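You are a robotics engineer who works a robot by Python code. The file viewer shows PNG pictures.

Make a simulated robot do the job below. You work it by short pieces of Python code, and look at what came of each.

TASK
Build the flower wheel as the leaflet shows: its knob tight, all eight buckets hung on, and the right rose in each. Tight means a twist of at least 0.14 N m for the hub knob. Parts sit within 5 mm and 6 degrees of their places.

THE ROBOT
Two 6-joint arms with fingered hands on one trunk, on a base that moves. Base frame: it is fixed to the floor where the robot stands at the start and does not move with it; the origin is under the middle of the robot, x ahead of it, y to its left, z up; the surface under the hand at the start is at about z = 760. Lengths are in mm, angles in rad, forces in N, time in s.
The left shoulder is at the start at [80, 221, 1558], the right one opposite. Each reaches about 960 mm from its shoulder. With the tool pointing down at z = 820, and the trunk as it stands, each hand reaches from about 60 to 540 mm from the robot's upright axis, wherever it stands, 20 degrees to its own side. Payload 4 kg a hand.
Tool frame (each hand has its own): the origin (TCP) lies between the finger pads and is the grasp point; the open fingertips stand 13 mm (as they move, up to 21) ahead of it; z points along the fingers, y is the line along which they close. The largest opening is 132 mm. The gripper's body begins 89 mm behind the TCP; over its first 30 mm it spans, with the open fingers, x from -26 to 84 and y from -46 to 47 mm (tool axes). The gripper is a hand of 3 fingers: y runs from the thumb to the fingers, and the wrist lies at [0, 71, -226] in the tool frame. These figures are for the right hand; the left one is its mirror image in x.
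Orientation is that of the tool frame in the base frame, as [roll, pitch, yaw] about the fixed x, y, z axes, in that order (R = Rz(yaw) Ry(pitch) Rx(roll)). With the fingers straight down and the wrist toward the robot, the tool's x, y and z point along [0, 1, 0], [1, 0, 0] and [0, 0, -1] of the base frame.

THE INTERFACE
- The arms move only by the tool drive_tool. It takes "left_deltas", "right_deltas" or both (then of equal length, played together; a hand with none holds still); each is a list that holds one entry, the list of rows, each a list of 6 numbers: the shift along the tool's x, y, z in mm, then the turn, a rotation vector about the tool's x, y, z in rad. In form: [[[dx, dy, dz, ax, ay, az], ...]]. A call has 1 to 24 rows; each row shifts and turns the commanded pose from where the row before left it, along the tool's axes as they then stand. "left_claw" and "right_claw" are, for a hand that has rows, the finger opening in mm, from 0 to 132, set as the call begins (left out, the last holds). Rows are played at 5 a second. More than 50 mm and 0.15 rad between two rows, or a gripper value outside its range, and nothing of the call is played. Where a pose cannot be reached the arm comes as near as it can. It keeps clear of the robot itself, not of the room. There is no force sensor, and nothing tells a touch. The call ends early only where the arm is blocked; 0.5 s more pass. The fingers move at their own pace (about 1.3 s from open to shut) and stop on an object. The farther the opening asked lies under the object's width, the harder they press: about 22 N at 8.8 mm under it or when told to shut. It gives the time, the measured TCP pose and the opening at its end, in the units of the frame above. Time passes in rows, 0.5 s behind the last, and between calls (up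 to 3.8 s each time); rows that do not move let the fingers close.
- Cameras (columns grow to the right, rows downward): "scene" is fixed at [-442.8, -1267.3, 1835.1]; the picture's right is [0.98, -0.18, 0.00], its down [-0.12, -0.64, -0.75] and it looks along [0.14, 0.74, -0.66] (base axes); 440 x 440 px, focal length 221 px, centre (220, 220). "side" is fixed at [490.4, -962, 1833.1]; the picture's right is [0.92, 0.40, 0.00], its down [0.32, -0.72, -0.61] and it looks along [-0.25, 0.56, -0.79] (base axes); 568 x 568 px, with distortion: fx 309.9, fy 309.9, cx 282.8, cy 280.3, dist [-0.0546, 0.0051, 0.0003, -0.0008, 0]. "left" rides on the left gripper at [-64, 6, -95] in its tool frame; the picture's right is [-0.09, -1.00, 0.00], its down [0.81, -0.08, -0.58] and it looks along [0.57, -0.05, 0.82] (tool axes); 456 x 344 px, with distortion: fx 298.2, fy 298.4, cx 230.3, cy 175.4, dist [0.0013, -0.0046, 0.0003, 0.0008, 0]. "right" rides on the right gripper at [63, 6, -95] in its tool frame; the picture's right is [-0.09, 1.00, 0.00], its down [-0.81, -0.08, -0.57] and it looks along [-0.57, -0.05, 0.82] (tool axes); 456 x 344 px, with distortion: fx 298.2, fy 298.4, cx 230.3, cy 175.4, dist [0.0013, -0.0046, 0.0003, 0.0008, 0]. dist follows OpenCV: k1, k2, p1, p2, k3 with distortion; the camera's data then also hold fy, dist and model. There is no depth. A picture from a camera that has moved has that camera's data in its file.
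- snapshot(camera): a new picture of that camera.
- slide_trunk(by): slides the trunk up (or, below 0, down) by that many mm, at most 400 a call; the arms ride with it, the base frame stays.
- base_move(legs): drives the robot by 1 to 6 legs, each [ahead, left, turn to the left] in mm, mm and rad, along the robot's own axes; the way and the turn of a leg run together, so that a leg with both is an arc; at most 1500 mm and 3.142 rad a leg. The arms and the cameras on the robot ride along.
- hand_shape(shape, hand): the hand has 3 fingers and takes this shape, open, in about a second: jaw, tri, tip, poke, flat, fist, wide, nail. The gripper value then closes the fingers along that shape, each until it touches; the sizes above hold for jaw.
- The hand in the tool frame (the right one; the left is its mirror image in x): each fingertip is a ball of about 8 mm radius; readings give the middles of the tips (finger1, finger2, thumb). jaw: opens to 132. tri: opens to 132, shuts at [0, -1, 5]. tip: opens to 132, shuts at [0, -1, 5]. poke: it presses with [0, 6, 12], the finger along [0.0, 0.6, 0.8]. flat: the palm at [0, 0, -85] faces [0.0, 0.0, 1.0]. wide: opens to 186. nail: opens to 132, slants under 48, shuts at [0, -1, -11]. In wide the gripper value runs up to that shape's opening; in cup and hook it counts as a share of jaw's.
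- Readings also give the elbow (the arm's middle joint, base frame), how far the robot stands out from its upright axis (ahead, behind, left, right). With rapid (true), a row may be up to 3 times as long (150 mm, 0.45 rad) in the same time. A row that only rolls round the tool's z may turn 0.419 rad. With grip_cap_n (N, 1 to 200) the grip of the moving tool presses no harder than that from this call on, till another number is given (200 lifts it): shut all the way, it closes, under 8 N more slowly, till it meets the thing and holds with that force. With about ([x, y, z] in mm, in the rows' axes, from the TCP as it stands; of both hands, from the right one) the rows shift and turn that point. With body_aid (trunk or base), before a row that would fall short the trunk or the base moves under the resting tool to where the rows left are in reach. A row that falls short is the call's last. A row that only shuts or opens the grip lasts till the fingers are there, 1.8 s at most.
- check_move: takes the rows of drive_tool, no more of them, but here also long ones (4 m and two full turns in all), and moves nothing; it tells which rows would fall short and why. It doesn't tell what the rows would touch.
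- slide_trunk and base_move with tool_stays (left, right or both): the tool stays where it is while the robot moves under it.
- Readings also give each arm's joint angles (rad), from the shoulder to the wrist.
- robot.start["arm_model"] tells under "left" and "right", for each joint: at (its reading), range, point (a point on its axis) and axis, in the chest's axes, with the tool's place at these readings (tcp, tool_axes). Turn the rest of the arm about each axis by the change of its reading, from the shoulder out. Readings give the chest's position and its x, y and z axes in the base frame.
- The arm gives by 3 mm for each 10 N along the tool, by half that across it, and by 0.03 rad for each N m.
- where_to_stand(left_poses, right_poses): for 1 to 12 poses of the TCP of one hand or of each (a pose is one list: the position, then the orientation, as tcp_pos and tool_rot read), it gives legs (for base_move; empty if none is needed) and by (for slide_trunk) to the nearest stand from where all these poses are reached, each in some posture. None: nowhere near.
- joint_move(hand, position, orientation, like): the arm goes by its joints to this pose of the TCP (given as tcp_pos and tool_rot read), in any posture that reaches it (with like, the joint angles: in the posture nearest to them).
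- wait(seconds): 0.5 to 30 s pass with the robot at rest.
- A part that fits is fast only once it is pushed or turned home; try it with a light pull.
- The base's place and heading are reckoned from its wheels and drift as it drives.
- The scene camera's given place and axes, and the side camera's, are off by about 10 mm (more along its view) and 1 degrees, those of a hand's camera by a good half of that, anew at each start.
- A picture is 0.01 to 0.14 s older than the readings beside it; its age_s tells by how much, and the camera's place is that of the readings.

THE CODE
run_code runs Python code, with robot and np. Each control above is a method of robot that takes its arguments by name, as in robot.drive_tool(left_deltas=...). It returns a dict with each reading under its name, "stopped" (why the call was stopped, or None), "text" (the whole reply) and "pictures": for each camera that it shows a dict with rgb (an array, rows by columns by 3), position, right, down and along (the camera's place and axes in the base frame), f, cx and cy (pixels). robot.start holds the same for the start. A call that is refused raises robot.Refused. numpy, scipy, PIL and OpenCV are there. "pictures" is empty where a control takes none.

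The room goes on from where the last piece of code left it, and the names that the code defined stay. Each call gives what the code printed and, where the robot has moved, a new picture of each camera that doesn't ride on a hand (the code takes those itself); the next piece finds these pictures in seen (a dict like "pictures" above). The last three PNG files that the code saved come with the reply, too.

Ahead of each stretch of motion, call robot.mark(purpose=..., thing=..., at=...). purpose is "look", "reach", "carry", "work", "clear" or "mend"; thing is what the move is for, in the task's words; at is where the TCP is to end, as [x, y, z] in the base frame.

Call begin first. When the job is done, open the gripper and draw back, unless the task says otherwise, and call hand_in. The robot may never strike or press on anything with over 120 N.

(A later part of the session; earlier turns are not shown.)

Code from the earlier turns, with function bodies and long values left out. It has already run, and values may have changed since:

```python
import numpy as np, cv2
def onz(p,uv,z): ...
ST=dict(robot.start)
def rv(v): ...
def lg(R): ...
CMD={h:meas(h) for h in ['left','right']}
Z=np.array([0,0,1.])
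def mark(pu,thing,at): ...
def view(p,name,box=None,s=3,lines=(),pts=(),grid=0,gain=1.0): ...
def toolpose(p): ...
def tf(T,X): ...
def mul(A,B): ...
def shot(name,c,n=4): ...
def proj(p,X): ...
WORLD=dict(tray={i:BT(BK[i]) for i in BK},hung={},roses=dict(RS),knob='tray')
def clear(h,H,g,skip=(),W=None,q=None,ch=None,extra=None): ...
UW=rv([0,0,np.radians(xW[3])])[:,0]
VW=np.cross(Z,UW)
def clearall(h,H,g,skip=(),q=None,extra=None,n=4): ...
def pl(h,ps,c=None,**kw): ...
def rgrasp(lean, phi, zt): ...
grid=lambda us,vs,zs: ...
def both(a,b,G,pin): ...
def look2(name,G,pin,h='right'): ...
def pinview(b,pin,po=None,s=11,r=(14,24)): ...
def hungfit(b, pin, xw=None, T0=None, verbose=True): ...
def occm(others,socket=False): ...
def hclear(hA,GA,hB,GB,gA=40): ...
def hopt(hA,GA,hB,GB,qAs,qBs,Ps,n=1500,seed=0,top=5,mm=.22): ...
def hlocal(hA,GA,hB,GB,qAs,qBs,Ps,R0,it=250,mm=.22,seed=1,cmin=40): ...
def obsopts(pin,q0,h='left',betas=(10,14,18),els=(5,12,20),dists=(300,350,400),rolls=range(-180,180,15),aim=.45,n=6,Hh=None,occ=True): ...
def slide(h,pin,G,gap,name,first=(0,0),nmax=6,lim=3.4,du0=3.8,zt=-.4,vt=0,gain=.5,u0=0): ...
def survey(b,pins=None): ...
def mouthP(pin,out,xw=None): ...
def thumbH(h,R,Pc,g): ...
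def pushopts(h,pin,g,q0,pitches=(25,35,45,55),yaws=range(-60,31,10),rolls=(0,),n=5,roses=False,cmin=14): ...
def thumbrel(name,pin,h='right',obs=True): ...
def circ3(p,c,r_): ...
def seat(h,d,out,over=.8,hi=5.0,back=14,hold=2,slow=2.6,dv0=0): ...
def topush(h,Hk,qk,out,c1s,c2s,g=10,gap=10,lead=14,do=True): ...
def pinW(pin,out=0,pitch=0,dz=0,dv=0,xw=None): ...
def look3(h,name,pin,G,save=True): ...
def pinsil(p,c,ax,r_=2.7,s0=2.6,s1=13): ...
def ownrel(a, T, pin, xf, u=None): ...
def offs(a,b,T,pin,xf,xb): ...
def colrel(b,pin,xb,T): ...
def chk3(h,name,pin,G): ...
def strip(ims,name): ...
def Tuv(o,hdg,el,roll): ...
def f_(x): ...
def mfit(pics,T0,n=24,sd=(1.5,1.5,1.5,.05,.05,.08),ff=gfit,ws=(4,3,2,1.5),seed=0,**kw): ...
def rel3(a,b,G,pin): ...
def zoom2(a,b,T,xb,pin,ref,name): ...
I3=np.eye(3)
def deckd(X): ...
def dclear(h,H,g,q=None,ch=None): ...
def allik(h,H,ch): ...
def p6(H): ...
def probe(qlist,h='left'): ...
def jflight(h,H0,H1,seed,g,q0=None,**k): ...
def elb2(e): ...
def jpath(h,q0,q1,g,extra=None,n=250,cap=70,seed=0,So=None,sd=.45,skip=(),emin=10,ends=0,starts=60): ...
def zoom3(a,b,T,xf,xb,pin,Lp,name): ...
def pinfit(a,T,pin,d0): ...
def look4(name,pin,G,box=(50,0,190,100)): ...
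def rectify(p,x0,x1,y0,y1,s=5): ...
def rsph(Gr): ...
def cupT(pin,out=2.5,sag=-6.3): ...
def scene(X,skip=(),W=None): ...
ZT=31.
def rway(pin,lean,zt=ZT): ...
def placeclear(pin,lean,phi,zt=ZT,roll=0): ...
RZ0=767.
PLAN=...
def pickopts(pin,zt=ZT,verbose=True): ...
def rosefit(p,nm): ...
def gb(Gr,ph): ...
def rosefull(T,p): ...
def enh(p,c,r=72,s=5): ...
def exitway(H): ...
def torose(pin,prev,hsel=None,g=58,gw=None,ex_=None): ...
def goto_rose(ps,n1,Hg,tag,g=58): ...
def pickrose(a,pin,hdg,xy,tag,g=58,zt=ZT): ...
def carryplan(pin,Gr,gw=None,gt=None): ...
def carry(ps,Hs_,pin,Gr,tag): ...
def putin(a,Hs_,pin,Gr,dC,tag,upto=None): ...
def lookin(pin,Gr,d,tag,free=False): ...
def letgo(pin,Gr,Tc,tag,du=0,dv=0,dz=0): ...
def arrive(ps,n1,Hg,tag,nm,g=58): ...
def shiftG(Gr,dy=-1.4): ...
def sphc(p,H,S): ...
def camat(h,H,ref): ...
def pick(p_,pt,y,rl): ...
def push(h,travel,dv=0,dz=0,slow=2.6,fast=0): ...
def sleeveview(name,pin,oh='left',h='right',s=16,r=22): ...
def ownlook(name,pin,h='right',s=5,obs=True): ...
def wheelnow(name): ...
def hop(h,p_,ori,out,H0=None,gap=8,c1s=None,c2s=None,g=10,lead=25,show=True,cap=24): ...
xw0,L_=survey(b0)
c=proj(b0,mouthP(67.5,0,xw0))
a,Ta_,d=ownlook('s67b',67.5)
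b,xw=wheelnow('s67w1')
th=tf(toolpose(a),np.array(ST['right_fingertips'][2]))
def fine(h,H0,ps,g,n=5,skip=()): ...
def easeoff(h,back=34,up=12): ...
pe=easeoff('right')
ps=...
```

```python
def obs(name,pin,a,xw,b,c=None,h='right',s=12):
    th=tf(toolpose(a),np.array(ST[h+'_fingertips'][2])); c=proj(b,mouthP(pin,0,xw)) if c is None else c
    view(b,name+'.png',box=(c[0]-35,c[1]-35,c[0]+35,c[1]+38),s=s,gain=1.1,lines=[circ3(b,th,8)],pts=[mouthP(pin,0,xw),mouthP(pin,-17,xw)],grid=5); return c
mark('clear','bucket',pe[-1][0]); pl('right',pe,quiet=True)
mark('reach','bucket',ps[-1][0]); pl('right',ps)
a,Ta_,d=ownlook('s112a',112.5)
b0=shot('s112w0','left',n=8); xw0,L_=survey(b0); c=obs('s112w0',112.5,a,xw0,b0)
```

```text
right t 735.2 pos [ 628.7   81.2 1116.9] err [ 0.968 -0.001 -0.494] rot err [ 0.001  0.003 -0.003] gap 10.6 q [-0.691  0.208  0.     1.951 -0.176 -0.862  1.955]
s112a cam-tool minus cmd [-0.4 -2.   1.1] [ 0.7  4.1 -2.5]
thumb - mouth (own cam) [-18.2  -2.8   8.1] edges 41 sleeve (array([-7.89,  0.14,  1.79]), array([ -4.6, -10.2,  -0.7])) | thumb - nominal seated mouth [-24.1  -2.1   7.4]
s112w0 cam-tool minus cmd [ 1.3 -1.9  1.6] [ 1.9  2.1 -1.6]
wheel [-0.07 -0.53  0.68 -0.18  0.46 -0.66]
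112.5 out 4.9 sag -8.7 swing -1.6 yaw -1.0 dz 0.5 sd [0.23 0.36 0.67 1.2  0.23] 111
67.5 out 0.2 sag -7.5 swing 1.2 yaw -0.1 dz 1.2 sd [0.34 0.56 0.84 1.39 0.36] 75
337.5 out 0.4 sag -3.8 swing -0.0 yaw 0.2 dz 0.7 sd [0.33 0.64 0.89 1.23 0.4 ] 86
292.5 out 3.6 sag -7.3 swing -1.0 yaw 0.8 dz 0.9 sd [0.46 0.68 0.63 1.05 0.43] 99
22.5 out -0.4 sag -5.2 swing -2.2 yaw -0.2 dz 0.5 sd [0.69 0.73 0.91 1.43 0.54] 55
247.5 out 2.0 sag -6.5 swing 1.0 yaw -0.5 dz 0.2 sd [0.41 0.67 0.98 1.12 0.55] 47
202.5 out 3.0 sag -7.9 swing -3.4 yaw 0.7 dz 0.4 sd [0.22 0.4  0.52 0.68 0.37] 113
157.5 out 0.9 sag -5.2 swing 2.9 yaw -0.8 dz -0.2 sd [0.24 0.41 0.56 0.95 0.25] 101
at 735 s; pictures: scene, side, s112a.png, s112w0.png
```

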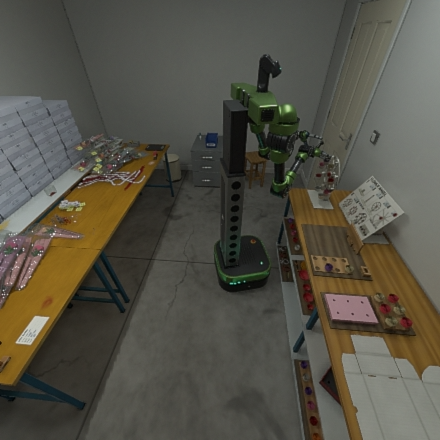

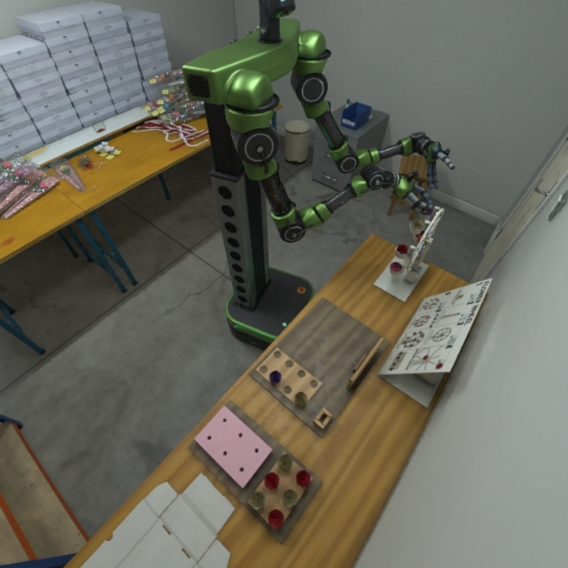

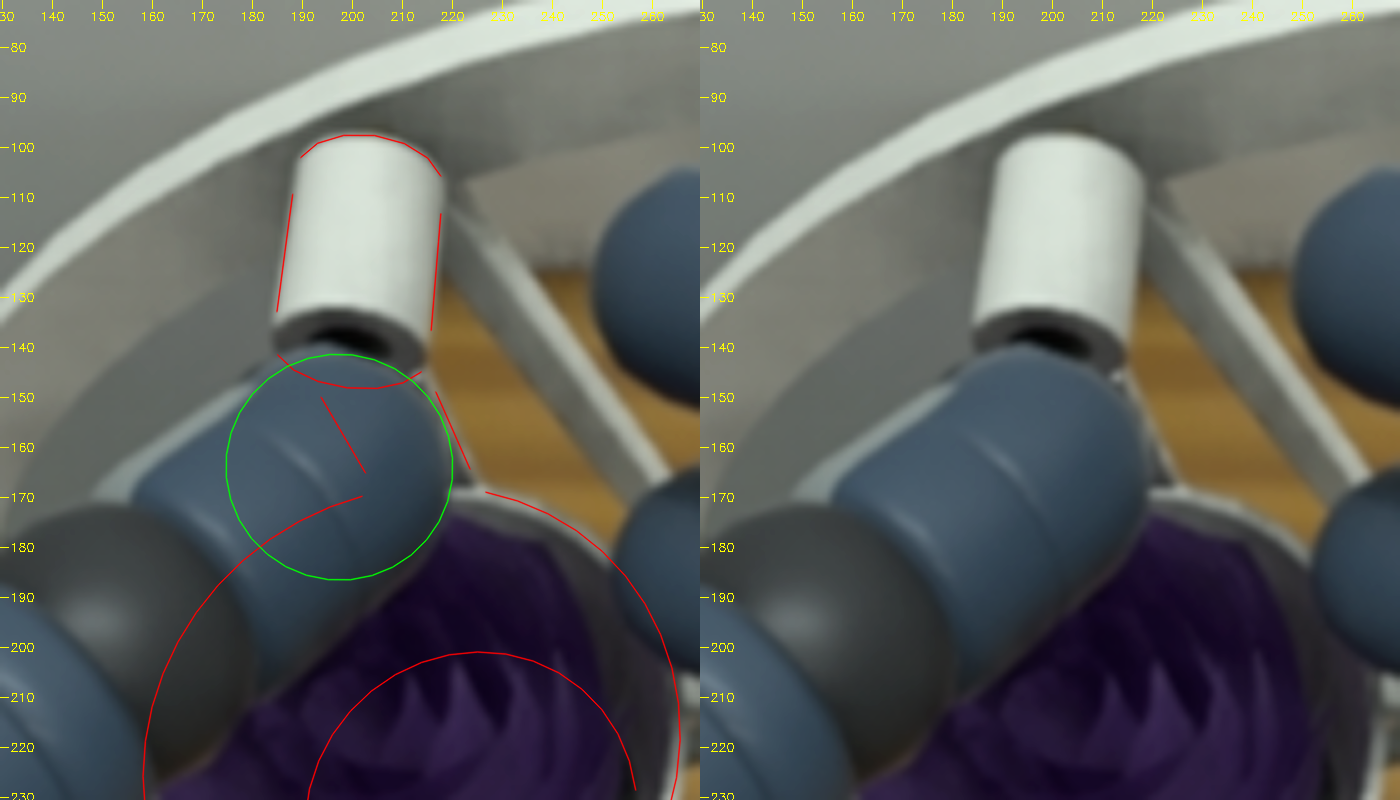

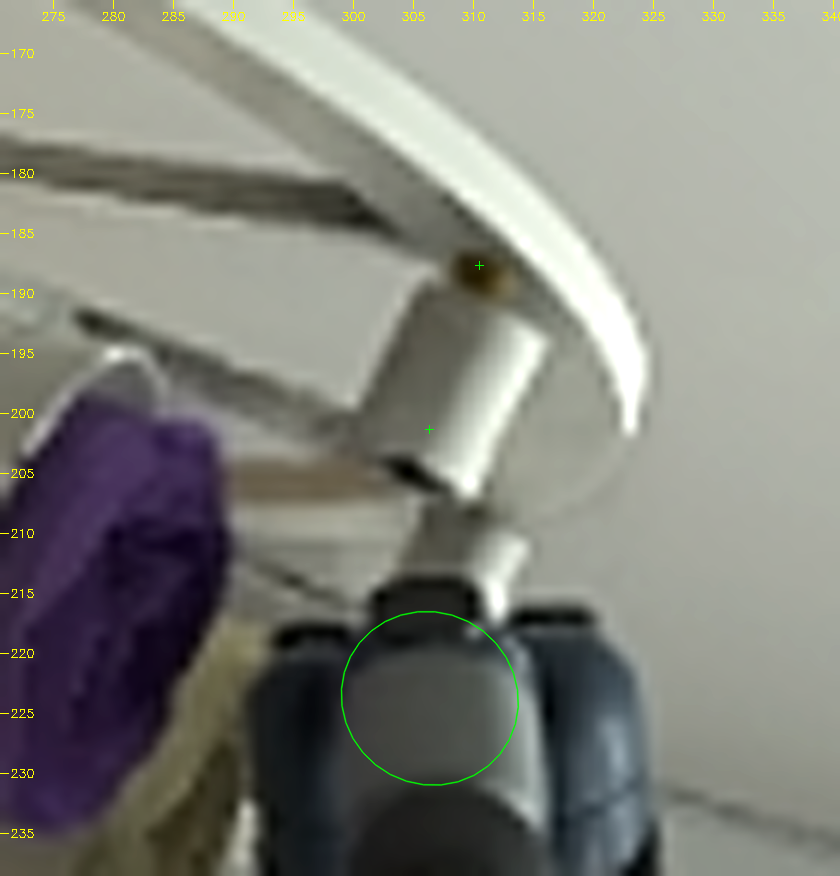

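```python
push('right',15.5,dv=0,dz=-.8,fast=5,slow=2.4)
a,Ta_,d=ownlook('s112b',112.5); b,xw=wheelnow('s112w1'); print('pin moved',((mouthP(112.5,0,xw)-mouthP(112.5,0,xw0))@np.c_[UW,VW,Z]).round(1))
obs('s112w1',112.5,a,xw,b,c)
```

```text
right t 737.0 pos [ 644.    75.8 1117.2] err [ 1.337 -1.24   0.606] rot err [ 0.001  0.003 -0.003] gap 9.5 q [-0.66   0.229  0.     1.918 -0.138 -0.845  1.923]
s112b cam-tool minus cmd [ 0.5 -1.5 -1.2] [ 0.1  2.5 -2.5]
thumb - mouth (own cam) [-6.1 -3.5  5.3] edges 20 sleeve (array([-3.7 ,  2.27,  0.99]), array([-2.7, -8.5,  1.9])) | thumb - nominal seated mouth [-7.9 -1.4  4.3]
s112w1 cam-tool minus cmd [ 1.4 -2.   1.6] [ 2.   2.1 -1.6]
wheel [-0.91 -0.68  0.3   0.15  0.12 -0.41]
pin moved [-0.5  0.2 -0.6]
at 737 s; pictures: scene, side, s112b.png, s112w1.png
```

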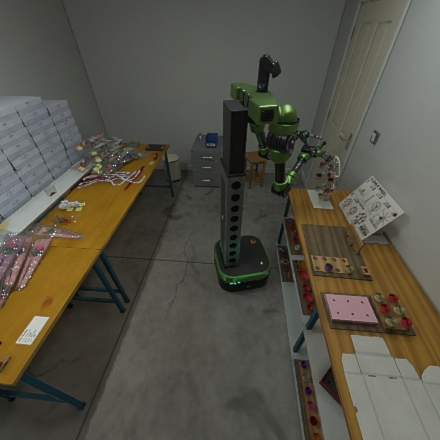

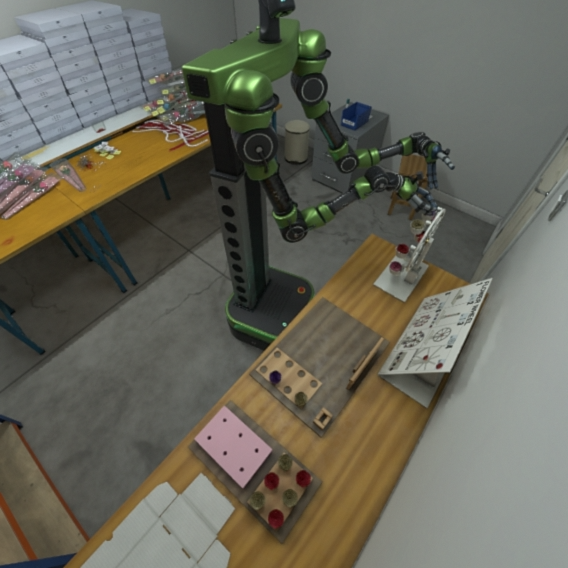

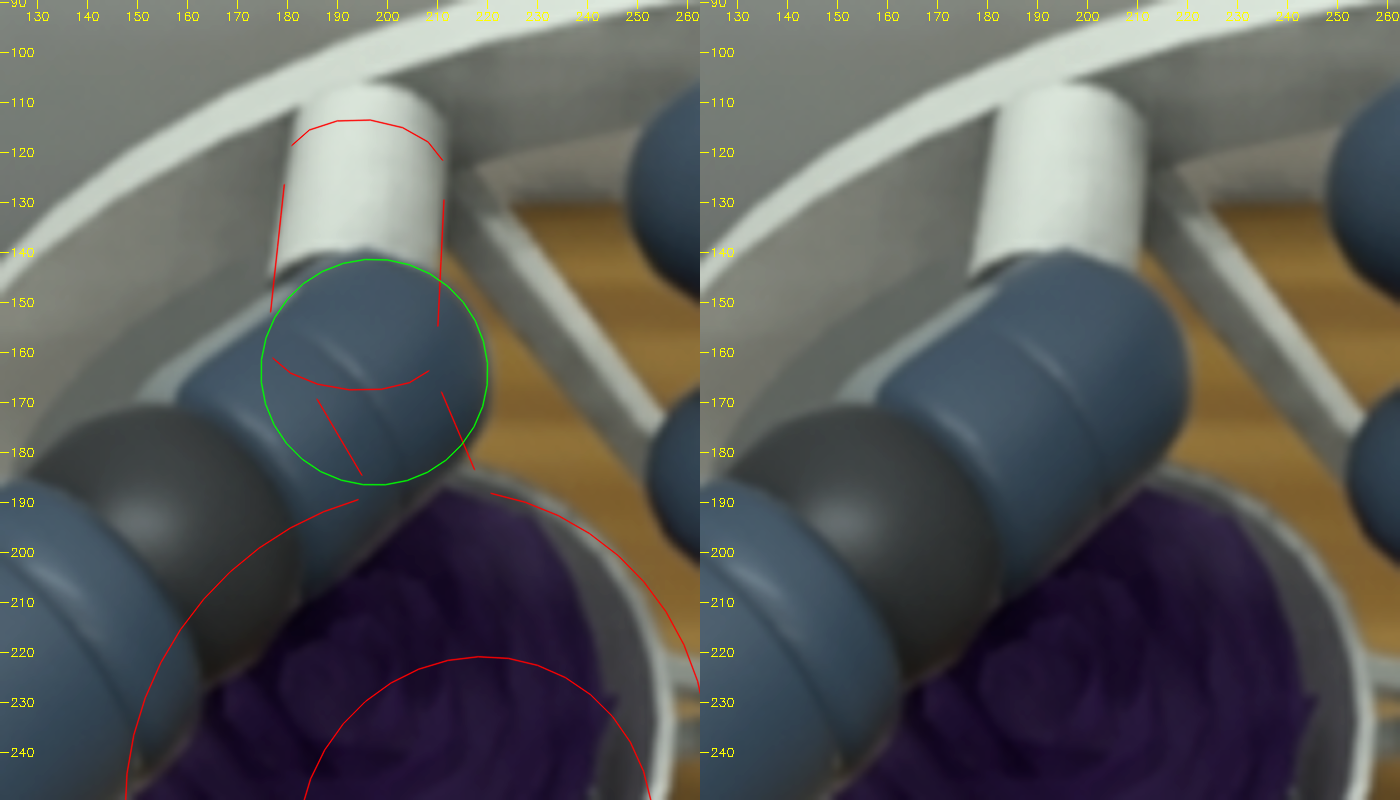

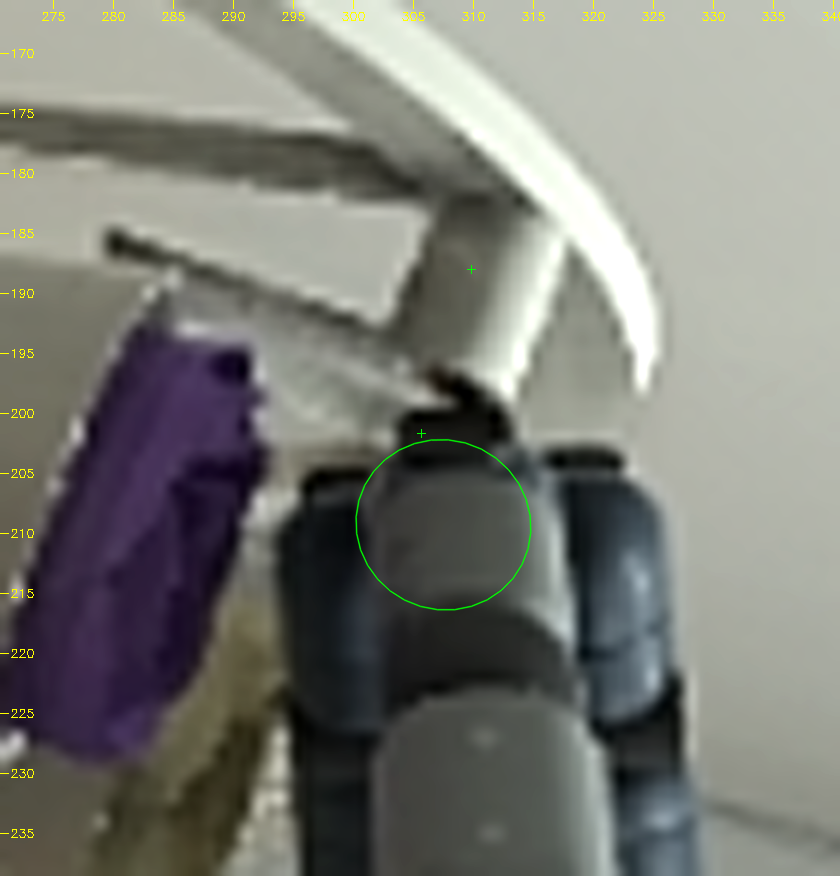

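```python
WORLD['hung'][112.5]=cupT(112.5,0.7,-5.3); WORLD['hung'][247.5]=cupT(247.5,1.8,-6); WORLD['hung'][292.5]=cupT(292.5,3.3,-7.2); WORLD['hung'][202.5]=cupT(202.5,2.8,-7.5); WORLD['hung'][157.5]=cupT(157.5,.7,-5.1)
pe=easeoff('right'); pe+=[(pe[-1][0]-UW*16+Z*6,pe[-1][1]),(pe[-1][0]-UW*34+Z*9,pe[-1][1])]
prev=112.5; pin=247.5; nm,lean,ph=PLAN[pin]
print(placeclear(pin,lean,ph)[0],placeclear(292.5,*PLAN[292.5][1:])[0])
ps,hdg,Hg,n1=torose(pin,prev,ex_=[pe[-1]])
ps=pe+ps[n1:]; n1=len(pe)
print(fine('right',ps[n1-1],ps[n1:],58))
```

```text
(np.float64(13.966174294238373), 'h247.5') (np.float64(13.67935839022552), 'h337.5')
cream2 1.7 (-90, 26.5) [ 0.82  0.07  1.47  0.25 -0.64  1.95] -> [-0.55  0.23  1.4   0.44 -0.75  1.6 ]
cream2 1.83 (-100, 23.0) [ 0.75  0.1   1.43 -0.07 -0.61  2.35] -> [-0.55  0.23  1.4   0.44 -0.75  1.6 ]
cream2 1.87 (-80, 24.1) [ 0.88  0.06  1.48  0.52 -0.73  1.6 ] -> [-0.55  0.23  1.4   0.44 -0.75  1.6 ]
[(array([ -40., -250.,    0.]), array([ 70., 120.,  40.]), np.float64(43.0), 798, np.float64(0.13), 35), (array([-100., -150.,  -50.]), array([ 70., 220., 110.]), np.float64(46.4), 798, np.float64(0.11), 32)]
right n 4 ikerr 0.000 margin 0.50 step 0.04 clear 26 r67.5 @0 hands 167 elbow 90 q [-0.79  0.17  2.06 -0.29 -0.95  2.04]
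right n 19 ikerr 0.000 margin 0.16 step 0.11 clear 35 cream2 @18 hands 201 elbow 35 q [ 0.75 -0.    1.68  0.14 -0.76  2.08]
elb2 34
[(np.float64(45.9), 'r67.5'), (np.float64(42.3), 'r67.5'), (np.float64(44.8), 'r67.5'), (np.float64(40.2), 'r67.5'), (np.float64(43.5), 'h67.5'), (np.float64(63.2), 'h67.5'), (np.float64(69.5), 'r22.5'), (np.float64(82.0), 'h22.5'), (np.float64(99.9), 'h22.5'), (np.float64(122.0), 'h22.5'), (np.float64(150.6), 'h22.5'), (np.float64(127.3), 'rack'), (np.float64(104.8), 'rack'), (np.float64(83.2), 'rack'), (np.float64(63.8), 'rack'), (np.float64(49.1), 'rack'), (np.float64(43.4), 'rack'), (np.float64(41.4), 'cream2'), (np.float64(35.4), 'cream2')]
at 737 s; pictures: none, as the robot has not moved
```

```python
def goto_rose(ps,n1,Hg,tag,g=58):
    mark('clear',THING,ps[n1-1][0]); pl('right',ps[:n1],quiet=True)
    mark('reach','rose',Hg[0]); pl('right',ps[n1:],g)
    a=shot(tag+'_a','right'); b=shot(tag+'_b','left'); return a,b
THING='bucket'
a,b,xy=arrive(ps,n1,Hg,'ro7',nm); THING='rose'
```

```text
right t 744.8 pos [ 426.4 -618.1  842.8] err [-2.216  0.245 -2.087] rot err [ 0.004  0.006 -0.001] gap 57.7 q [ 0.757 -0.014  0.     1.695  0.141 -0.773  2.082]
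ro7_a cam-tool minus cmd [-3.4 -1.  -2.7] [4.1 6.1 0.2]
ro7_b cam-tool minus cmd [ 0.2 -4.2  1.9] [ 2.6  1.2 -2.2]
wheel [-1.26 -0.53  1.03 -0.22  0.27 -0.67]
112.5 out -0.4 sag -4.3 swing 0.7 yaw 0.1 dz 0.3 sd [0.24 0.37 0.55 1.22 0.23] 110
67.5 out 0.5 sag -6.6 swing 1.2 yaw -0.1 dz 1.1 sd [0.3  0.52 0.71 1.39 0.27] 85
337.5 out 0.6 sag -4.5 swing 0.1 yaw 0.4 dz 0.8 sd [0.36 0.59 0.83 1.19 0.43] 88
292.5 out 3.7 sag -7.7 swing -1.0 yaw 1.3 dz 1.0 sd [0.39 0.62 0.65 1.05 0.44] 102
22.5 out -0.3 sag -5.9 swing -1.2 yaw -0.0 dz 0.5 sd [0.71 0.73 0.78 1.41 0.52] 60
247.5 out 1.3 sag -5.5 swing 0.6 yaw -0.7 dz 0.3 sd [0.42 0.63 0.84 1.08 0.53] 51
202.5 out 2.4 sag -8.0 swing -3.3 yaw 1.5 dz 0.7 sd [0.21 0.37 0.5  0.66 0.36] 115
157.5 out 0.1 sag -5.0 swing 1.9 yaw -0.8 dz 0.0 sd [0.23 0.39 0.58 0.9  0.26] 104
cream2 shift [-1.5  0.4] dr -0.6 [0.11 0.12 0.08] 40
at 745 s; pictures: scene, side, ro7_a.png, ro7_b.png
```

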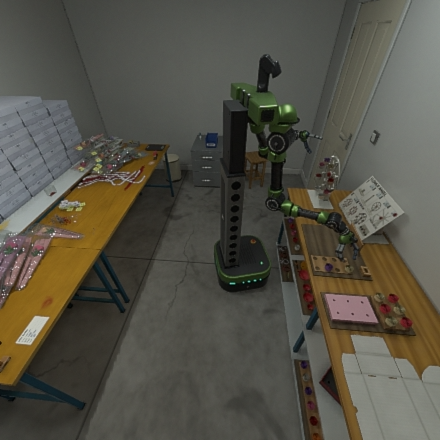

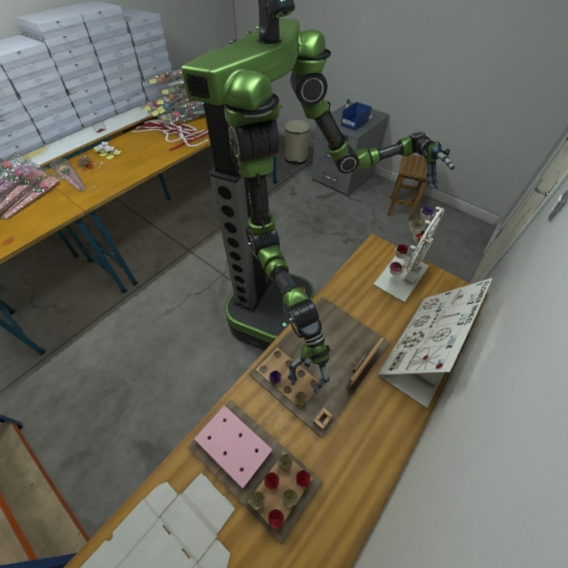

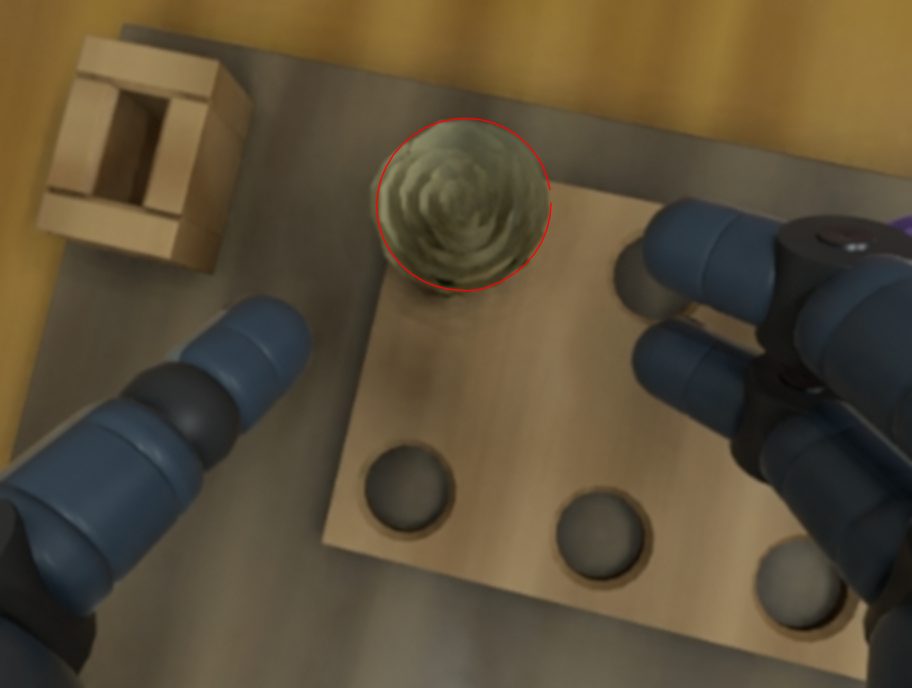

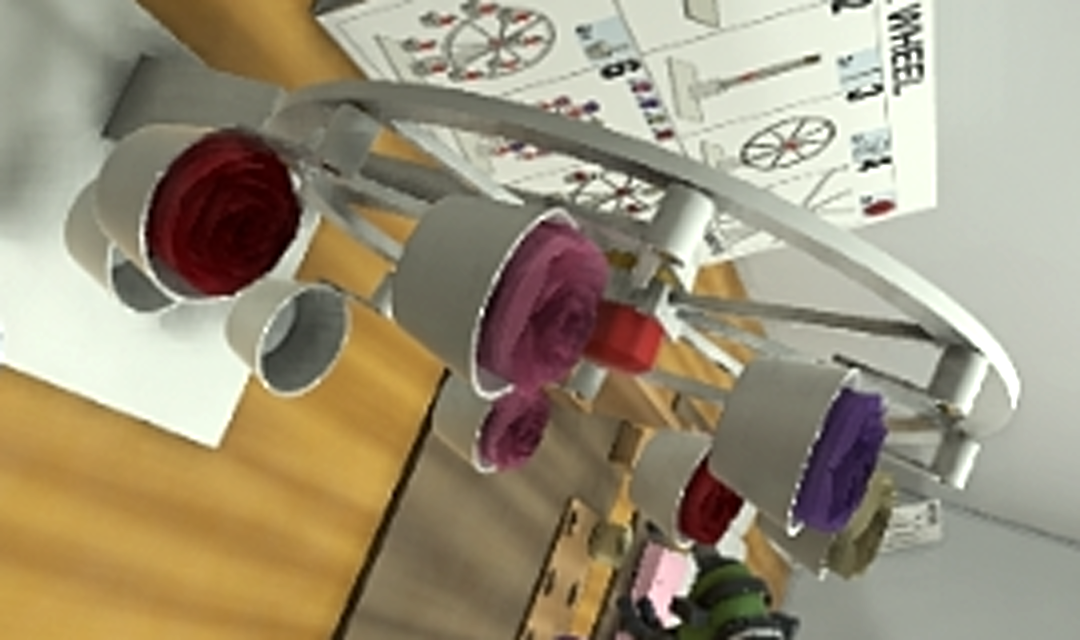

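```python
Hg_=mul((np.r_[xy,RZ0],I3),rgrasp(lean,hdg,ZT)); cl=clearall('right',Hg_,58,skip=(nm,),n=6); print(cl)
print('holder corners',onz(a,np.array([[213/2,272/2],[253/2,103/2]]),767.).round(), 'rose',xy)
Gr,a3=pickrose(a,pin,hdg,xy,'ro7')
ps,Gb,Hs_=carryplan(pin,Gr)
for H in Hs_: print(clearall('right',H,38,skip=('h247.5',),extra=rsph(Gr),n=3))
```

```text
[('tray', 14.1, [-12.0, 37.0, 4.0]), ('table', 22.1, [-12.0, 37.0, 4.0]), ('purple2', 26.2, [-12.0, 48.0, -26.0]), ('holder', 27.2, [0.0, -46.0, -17.0]), ('under', 37.6, [-12.0, 37.0, 4.0]), ('rack', 86.7, [0.0, -18.0, -113.0])]
holder corners [[ 505. -651.  767.]
 [ 489. -703.  767.]] rose [ 426.072 -654.607]
clear 14.1
ro7_c cam-tool minus cmd [-4.3 -0.6 -0.7] [6.2 4.2 1.4]
cream2 shift [0.1 0.7] dr -0.3 [0.12 0.11 0.08] 34
left to go [ 2.6 -0.1 -2. ]
right t 747.6 pos [ 428.8 -649.6  802.1] err [-3.216  1.249 -0.961] rot err [0.006 0.004 0.001] gap 38.8 q [ 0.813  0.058  0.     1.496  0.241 -0.651  1.96 ]
ro7_d cam-tool minus cmd [-3.1  0.   0.6] [6.7 4.2 0.8]
cream2 shift [1.9 0.6] dr -0.8 [0.14 0.09 0.07] 25
rose in tool [-19.7  -0.5  31.1] plan [-19.1   1.   28.9]
[(array([  0., 220.,  40.]), array([ -40., -150.,  -50.]), np.float64(43.6), 781, np.float64(0.12), 23), (array([  0., 220.,  40.]), array([-40., -60., -50.]), np.float64(40.0), 782, np.float64(0.14), 26)]
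right n 19 ikerr 0.000 margin 0.53 step 0.11 clear 42 h247.5 @18 hands 228 elbow 23 q [-0.67  0.1   1.64  0.27 -0.81  1.82]
elb2 24
[('h202.5', 64.4, [10.0, -11.0, 10.0]), ('r202.5', 66.2, [10.0, -11.0, 10.0]), ('h112.5', 75.8, [66.0, 14.0, -103.0])]
[('h202.5', 44.9, [10.0, -11.0, 10.0]), ('r202.5', 46.3, [10.0, -11.0, 10.0]), ('wheel', 51.9, [8.0, -1.0, 19.0])]
[('wheel', 28.8, [8.0, -1.0, 19.0]), ('h202.5', 31.1, [0.0, -35.0, -10.0]), ('r202.5', 32.4, [0.0, -35.0, -10.0])]
[('wheel', 14.6, [8.0, -1.0, 19.0]), ('h202.5', 22.2, [0.0, -39.0, -17.0]), ('r202.5', 23.5, [0.0, -39.0, -17.0])]
[('wheel', 7.9, [13.0, -1.0, 12.0]), ('h202.5', 20.5, [0.0, -39.0, -17.0]), ('r202.5', 22.5, [0.0, -39.0, -17.0])]
[('wheel', 7.8, [13.0, -1.0, 12.0]), ('h202.5', 21.0, [0.0, -39.0, -17.0]), ('r202.5', 24.5, [0.0, -41.0, -26.0])]
at 748 s; pictures: scene, side, ro7_d.png
```

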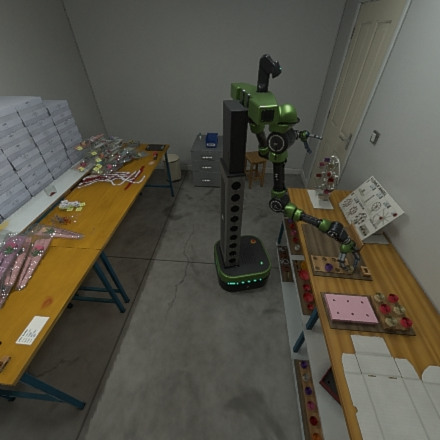

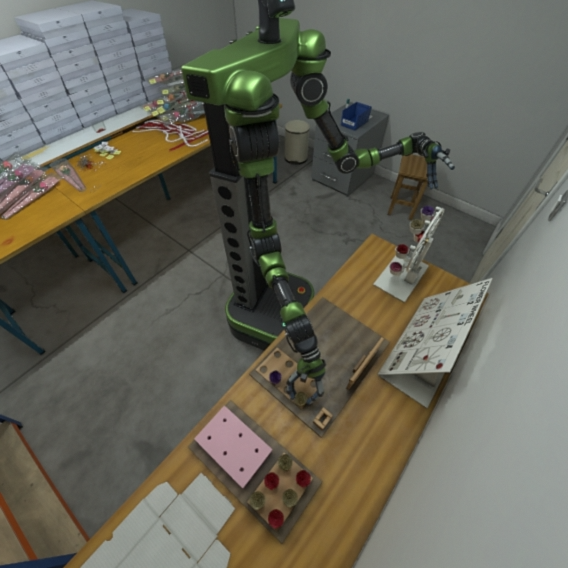

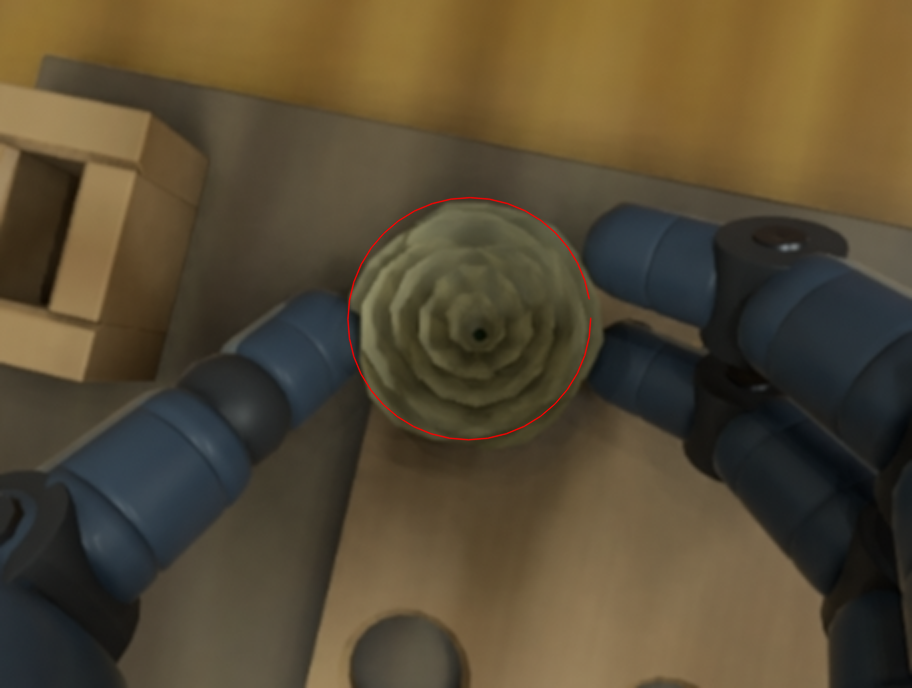

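```python
Gr=(Gr[0]+np.array([-.7,1.2,-.5]),Gr[1]); Gb=gb(Gr,ph); Hs_=[mul(T_,Gb) for T_ in rway(pin,lean)]
a,b,dC=carry(ps,Hs_,pin,Gr,'ro7')
```

```text
right t 753.4 pos [560.1 113.5 881.6] err [ 2.149 -1.078 -1.426] rot err [ 0.007  0.    -0.008] gap 38.2 q [-0.679  0.094  0.     1.646  0.257 -0.803  1.834]
ro7_f cam-tool minus cmd [ 3.9 -1.5 -1. ] [ 5.3 -2.  -5.3]
ro7_g cam-tool minus cmd [ 0.1 -1.8  1. ] [ 1.8  3.  -1.4]
fit [ 0.154  2.534  1.924  0.024 -0.052 -0.   ] 
 sd [0.231 0.078 0.416 0.005 0.005 0.03 ] [('ro7_f', 76, 0.22)]
cup rim by right cam [-1.1  2.2  1.8]
at 753 s; pictures: scene, side, ro7_f.png, ro7_g.png
```

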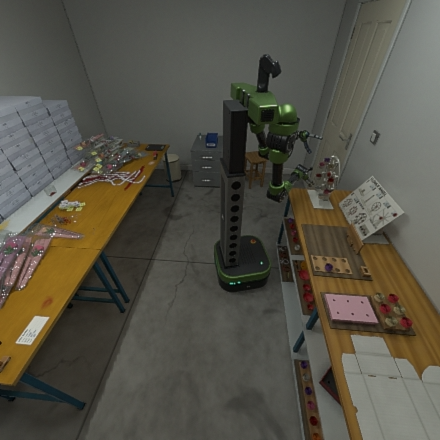

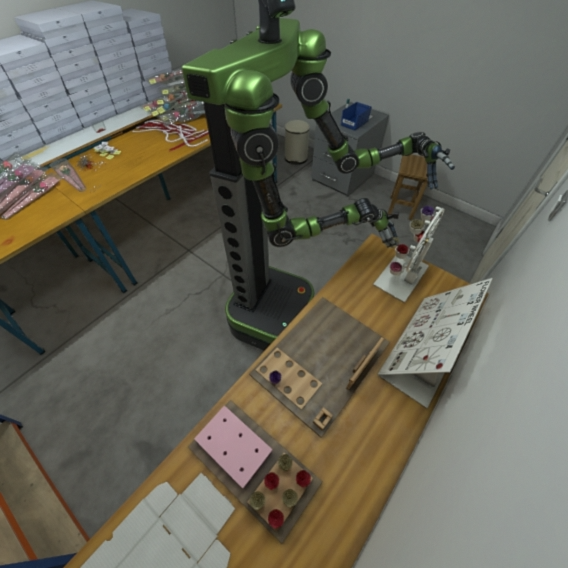

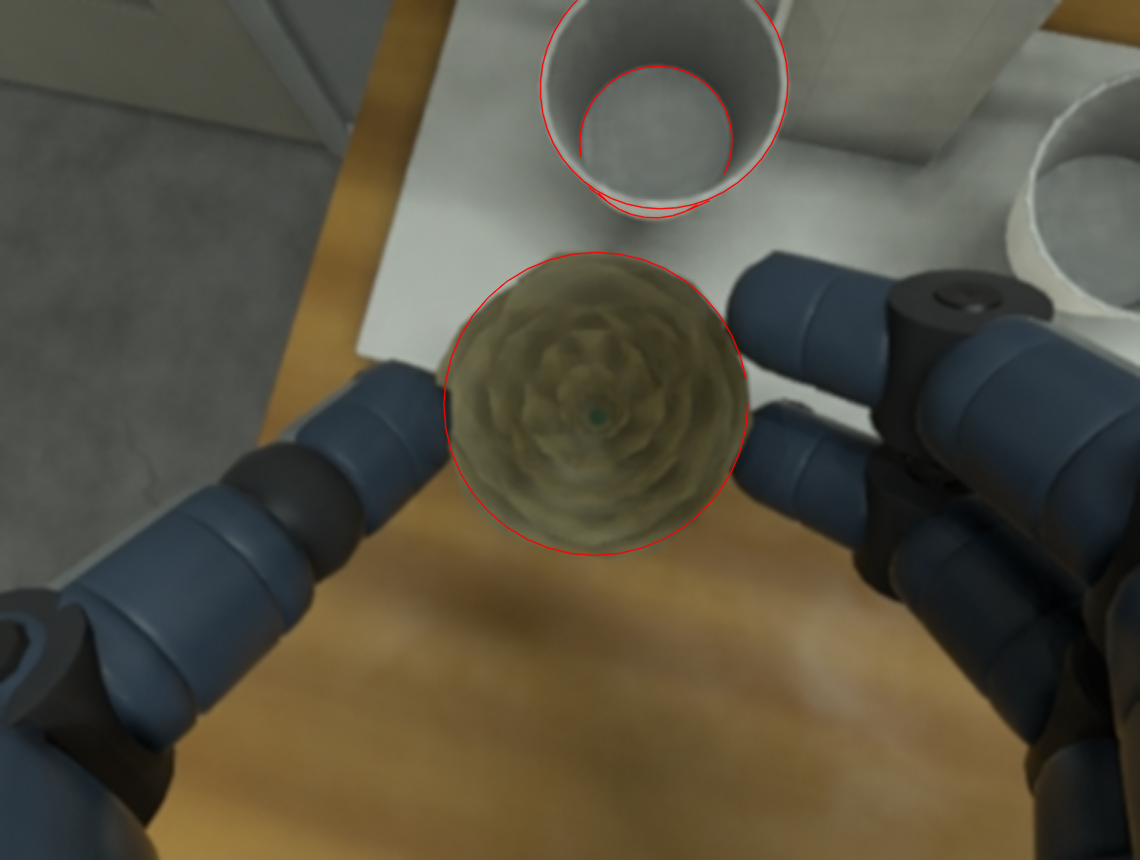

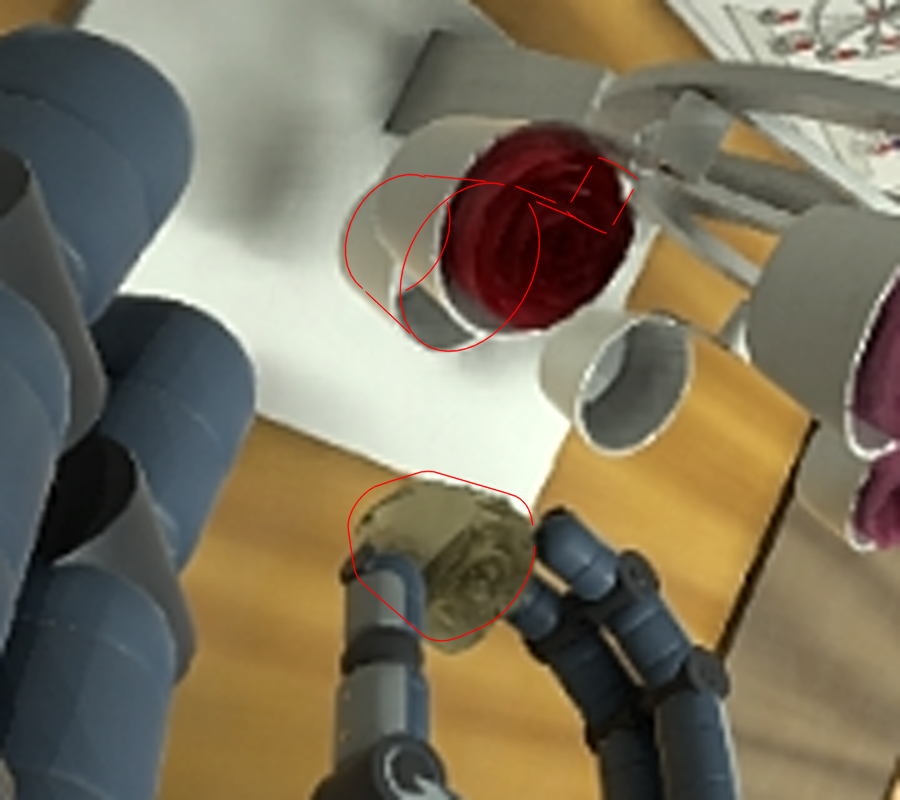

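```python
Hs_=[(H[0]+Z*.8,H[1]) for H in Hs_]; Hs_[-2]=(Hs_[-2][0]+UW*1.5,Hs_[-2][1]); Hs_[-1]=(Hs_[-1][0]+UW*3.0-Z*1.5,Hs_[-1][1])
a,b,Tc=putin(a,Hs_,pin,Gr,dC,'ro7')
```

```text
right n 8 ikerr 0.000 margin 0.97 step 0.07 clear 5 wheel @6 hands 222 elbow 100 q [-0.54  0.24  1.39  0.45 -0.77  1.59]
right t 755.3 pos [631.2  97.6 864.6] err [ 0.702 -0.973  0.967] rot err [ 0.001 -0.002 -0.003] gap 39.1 q [-0.557  0.227  0.     1.426  0.417 -0.771  1.623]
ro7_l cam-tool minus cmd [ 0.2 -1.3  1.4] [-0.9 -0.2 -2.1]
ro7_lb cam-tool minus cmd [ 0.2 -1.8  0.8] [ 1.7  3.1 -1.5]
rose in cup frame [-1.9 -1.  17.1]
at 755 s; pictures: scene, side, ro7_l.png, ro7_lb.png
```

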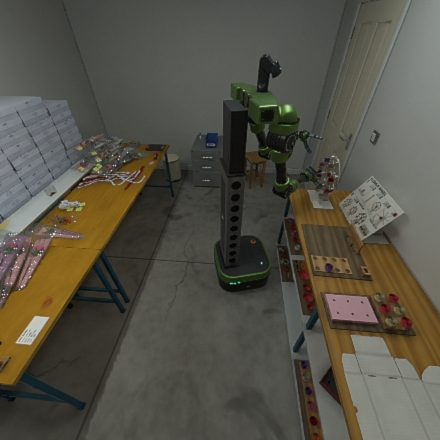

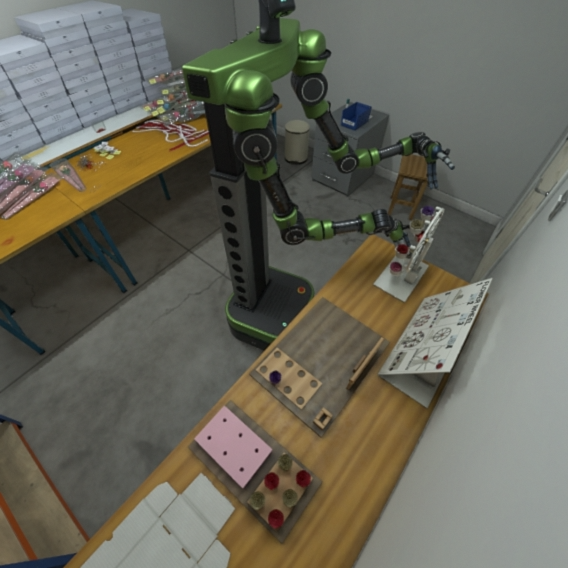

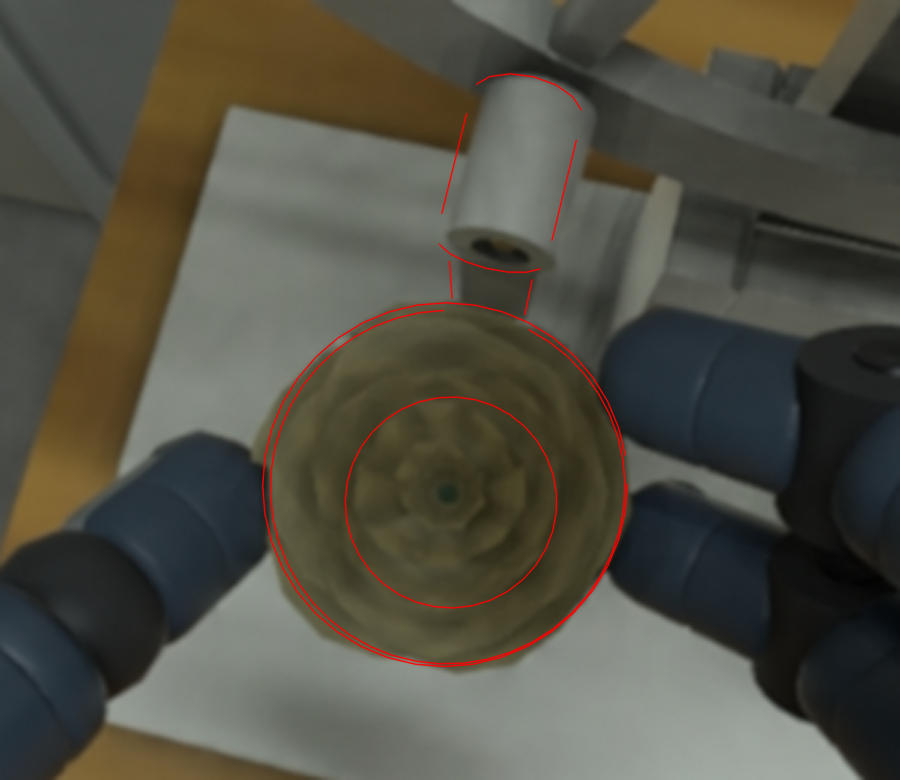

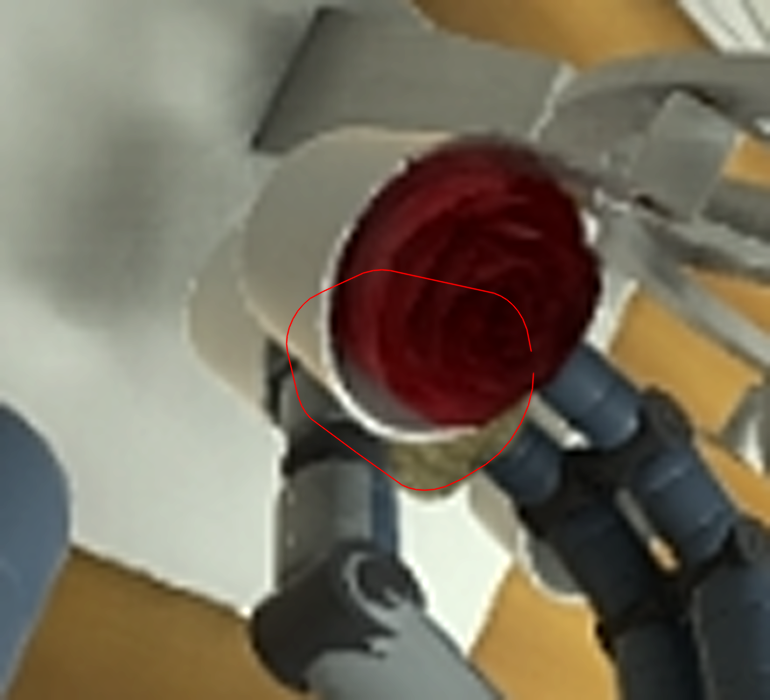

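```python
a,b,Tc=letgo(pin,Gr,Tc,'ro7',1.8,0,-2.0)
prev=pin; pin=292.5; nm,lean,ph=PLAN[pin]
ps,hdg,Hg,n1=torose(pin,prev)
print(fine('right',CMD['right'],ps[:10],54))
```

```text
right t 757.2 pos [632.6  98.4 862.1] err [0.368 0.31  0.467] rot err [ 0.001 -0.001 -0.004] gap 51.1 q [-0.553  0.234  0.     1.414  0.424 -0.766  1.613]
ro7_n cam-tool minus cmd [ 1.4 -1.2  1. ] [ 1.3  0.1 -0.6]
ro7_nb cam-tool minus cmd [ 0.2 -1.8  0.9] [ 1.7  3.1 -1.5]
purple2 2.03 (-110, 125.5) [ 0.83 -0.12  1.68 -0.2  -0.65  2.51] -> [-0.63  0.14  1.49 -0.52 -0.7   2.8 ]
purple2 2.14 (-100, 130.6) [ 0.9  -0.16  1.71  0.13 -0.64  2.1 ] -> [-0.63  0.14  1.49 -0.52 -0.7   2.8 ]
purple2 2.49 (-90, 135.3) [ 0.99 -0.18  1.73  0.44 -0.71  1.7 ] -> [-0.63  0.14  1.49 -0.52 -0.7   2.8 ]
[(array([-100., -250.,  -50.]), array([140., 220.,  40.]), np.float64(44.1), 755, np.float64(0.1), 23), (array([-100., -150.,  -50.]), array([140., 220.,  40.]), np.float64(47.8), 757, np.float64(0.12), 24)]
right n 4 ikerr 0.000 margin 0.99 step 0.05 clear 25 h202.5 @0 hands 224 elbow 98 q [-0.65  0.13  1.57  0.31 -0.79  1.76]
right n 18 ikerr 0.000 margin 0.39 step 0.10 clear 35 purple2 @17 hands 250 elbow 23 q [ 0.74 -0.17  1.85 -0.28 -0.79  2.61]
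elb2 22
[(np.float64(6.0), 'h247.5'), (np.float64(13.5), 'r247.5'), (np.float64(20.9), 'r247.5'), (np.float64(29.2), 'r247.5'), (np.float64(40.6), 'r247.5'), (np.float64(42.2), 'h292.5'), (np.float64(44.1), 'h292.5'), (np.float64(55.4), 'h337.5'), (np.float64(63.5), 'h337.5'), (np.float64(71.2), 'h337.5')]
at 757 s; pictures: scene, side, ro7_n.png, ro7_nb.png
```

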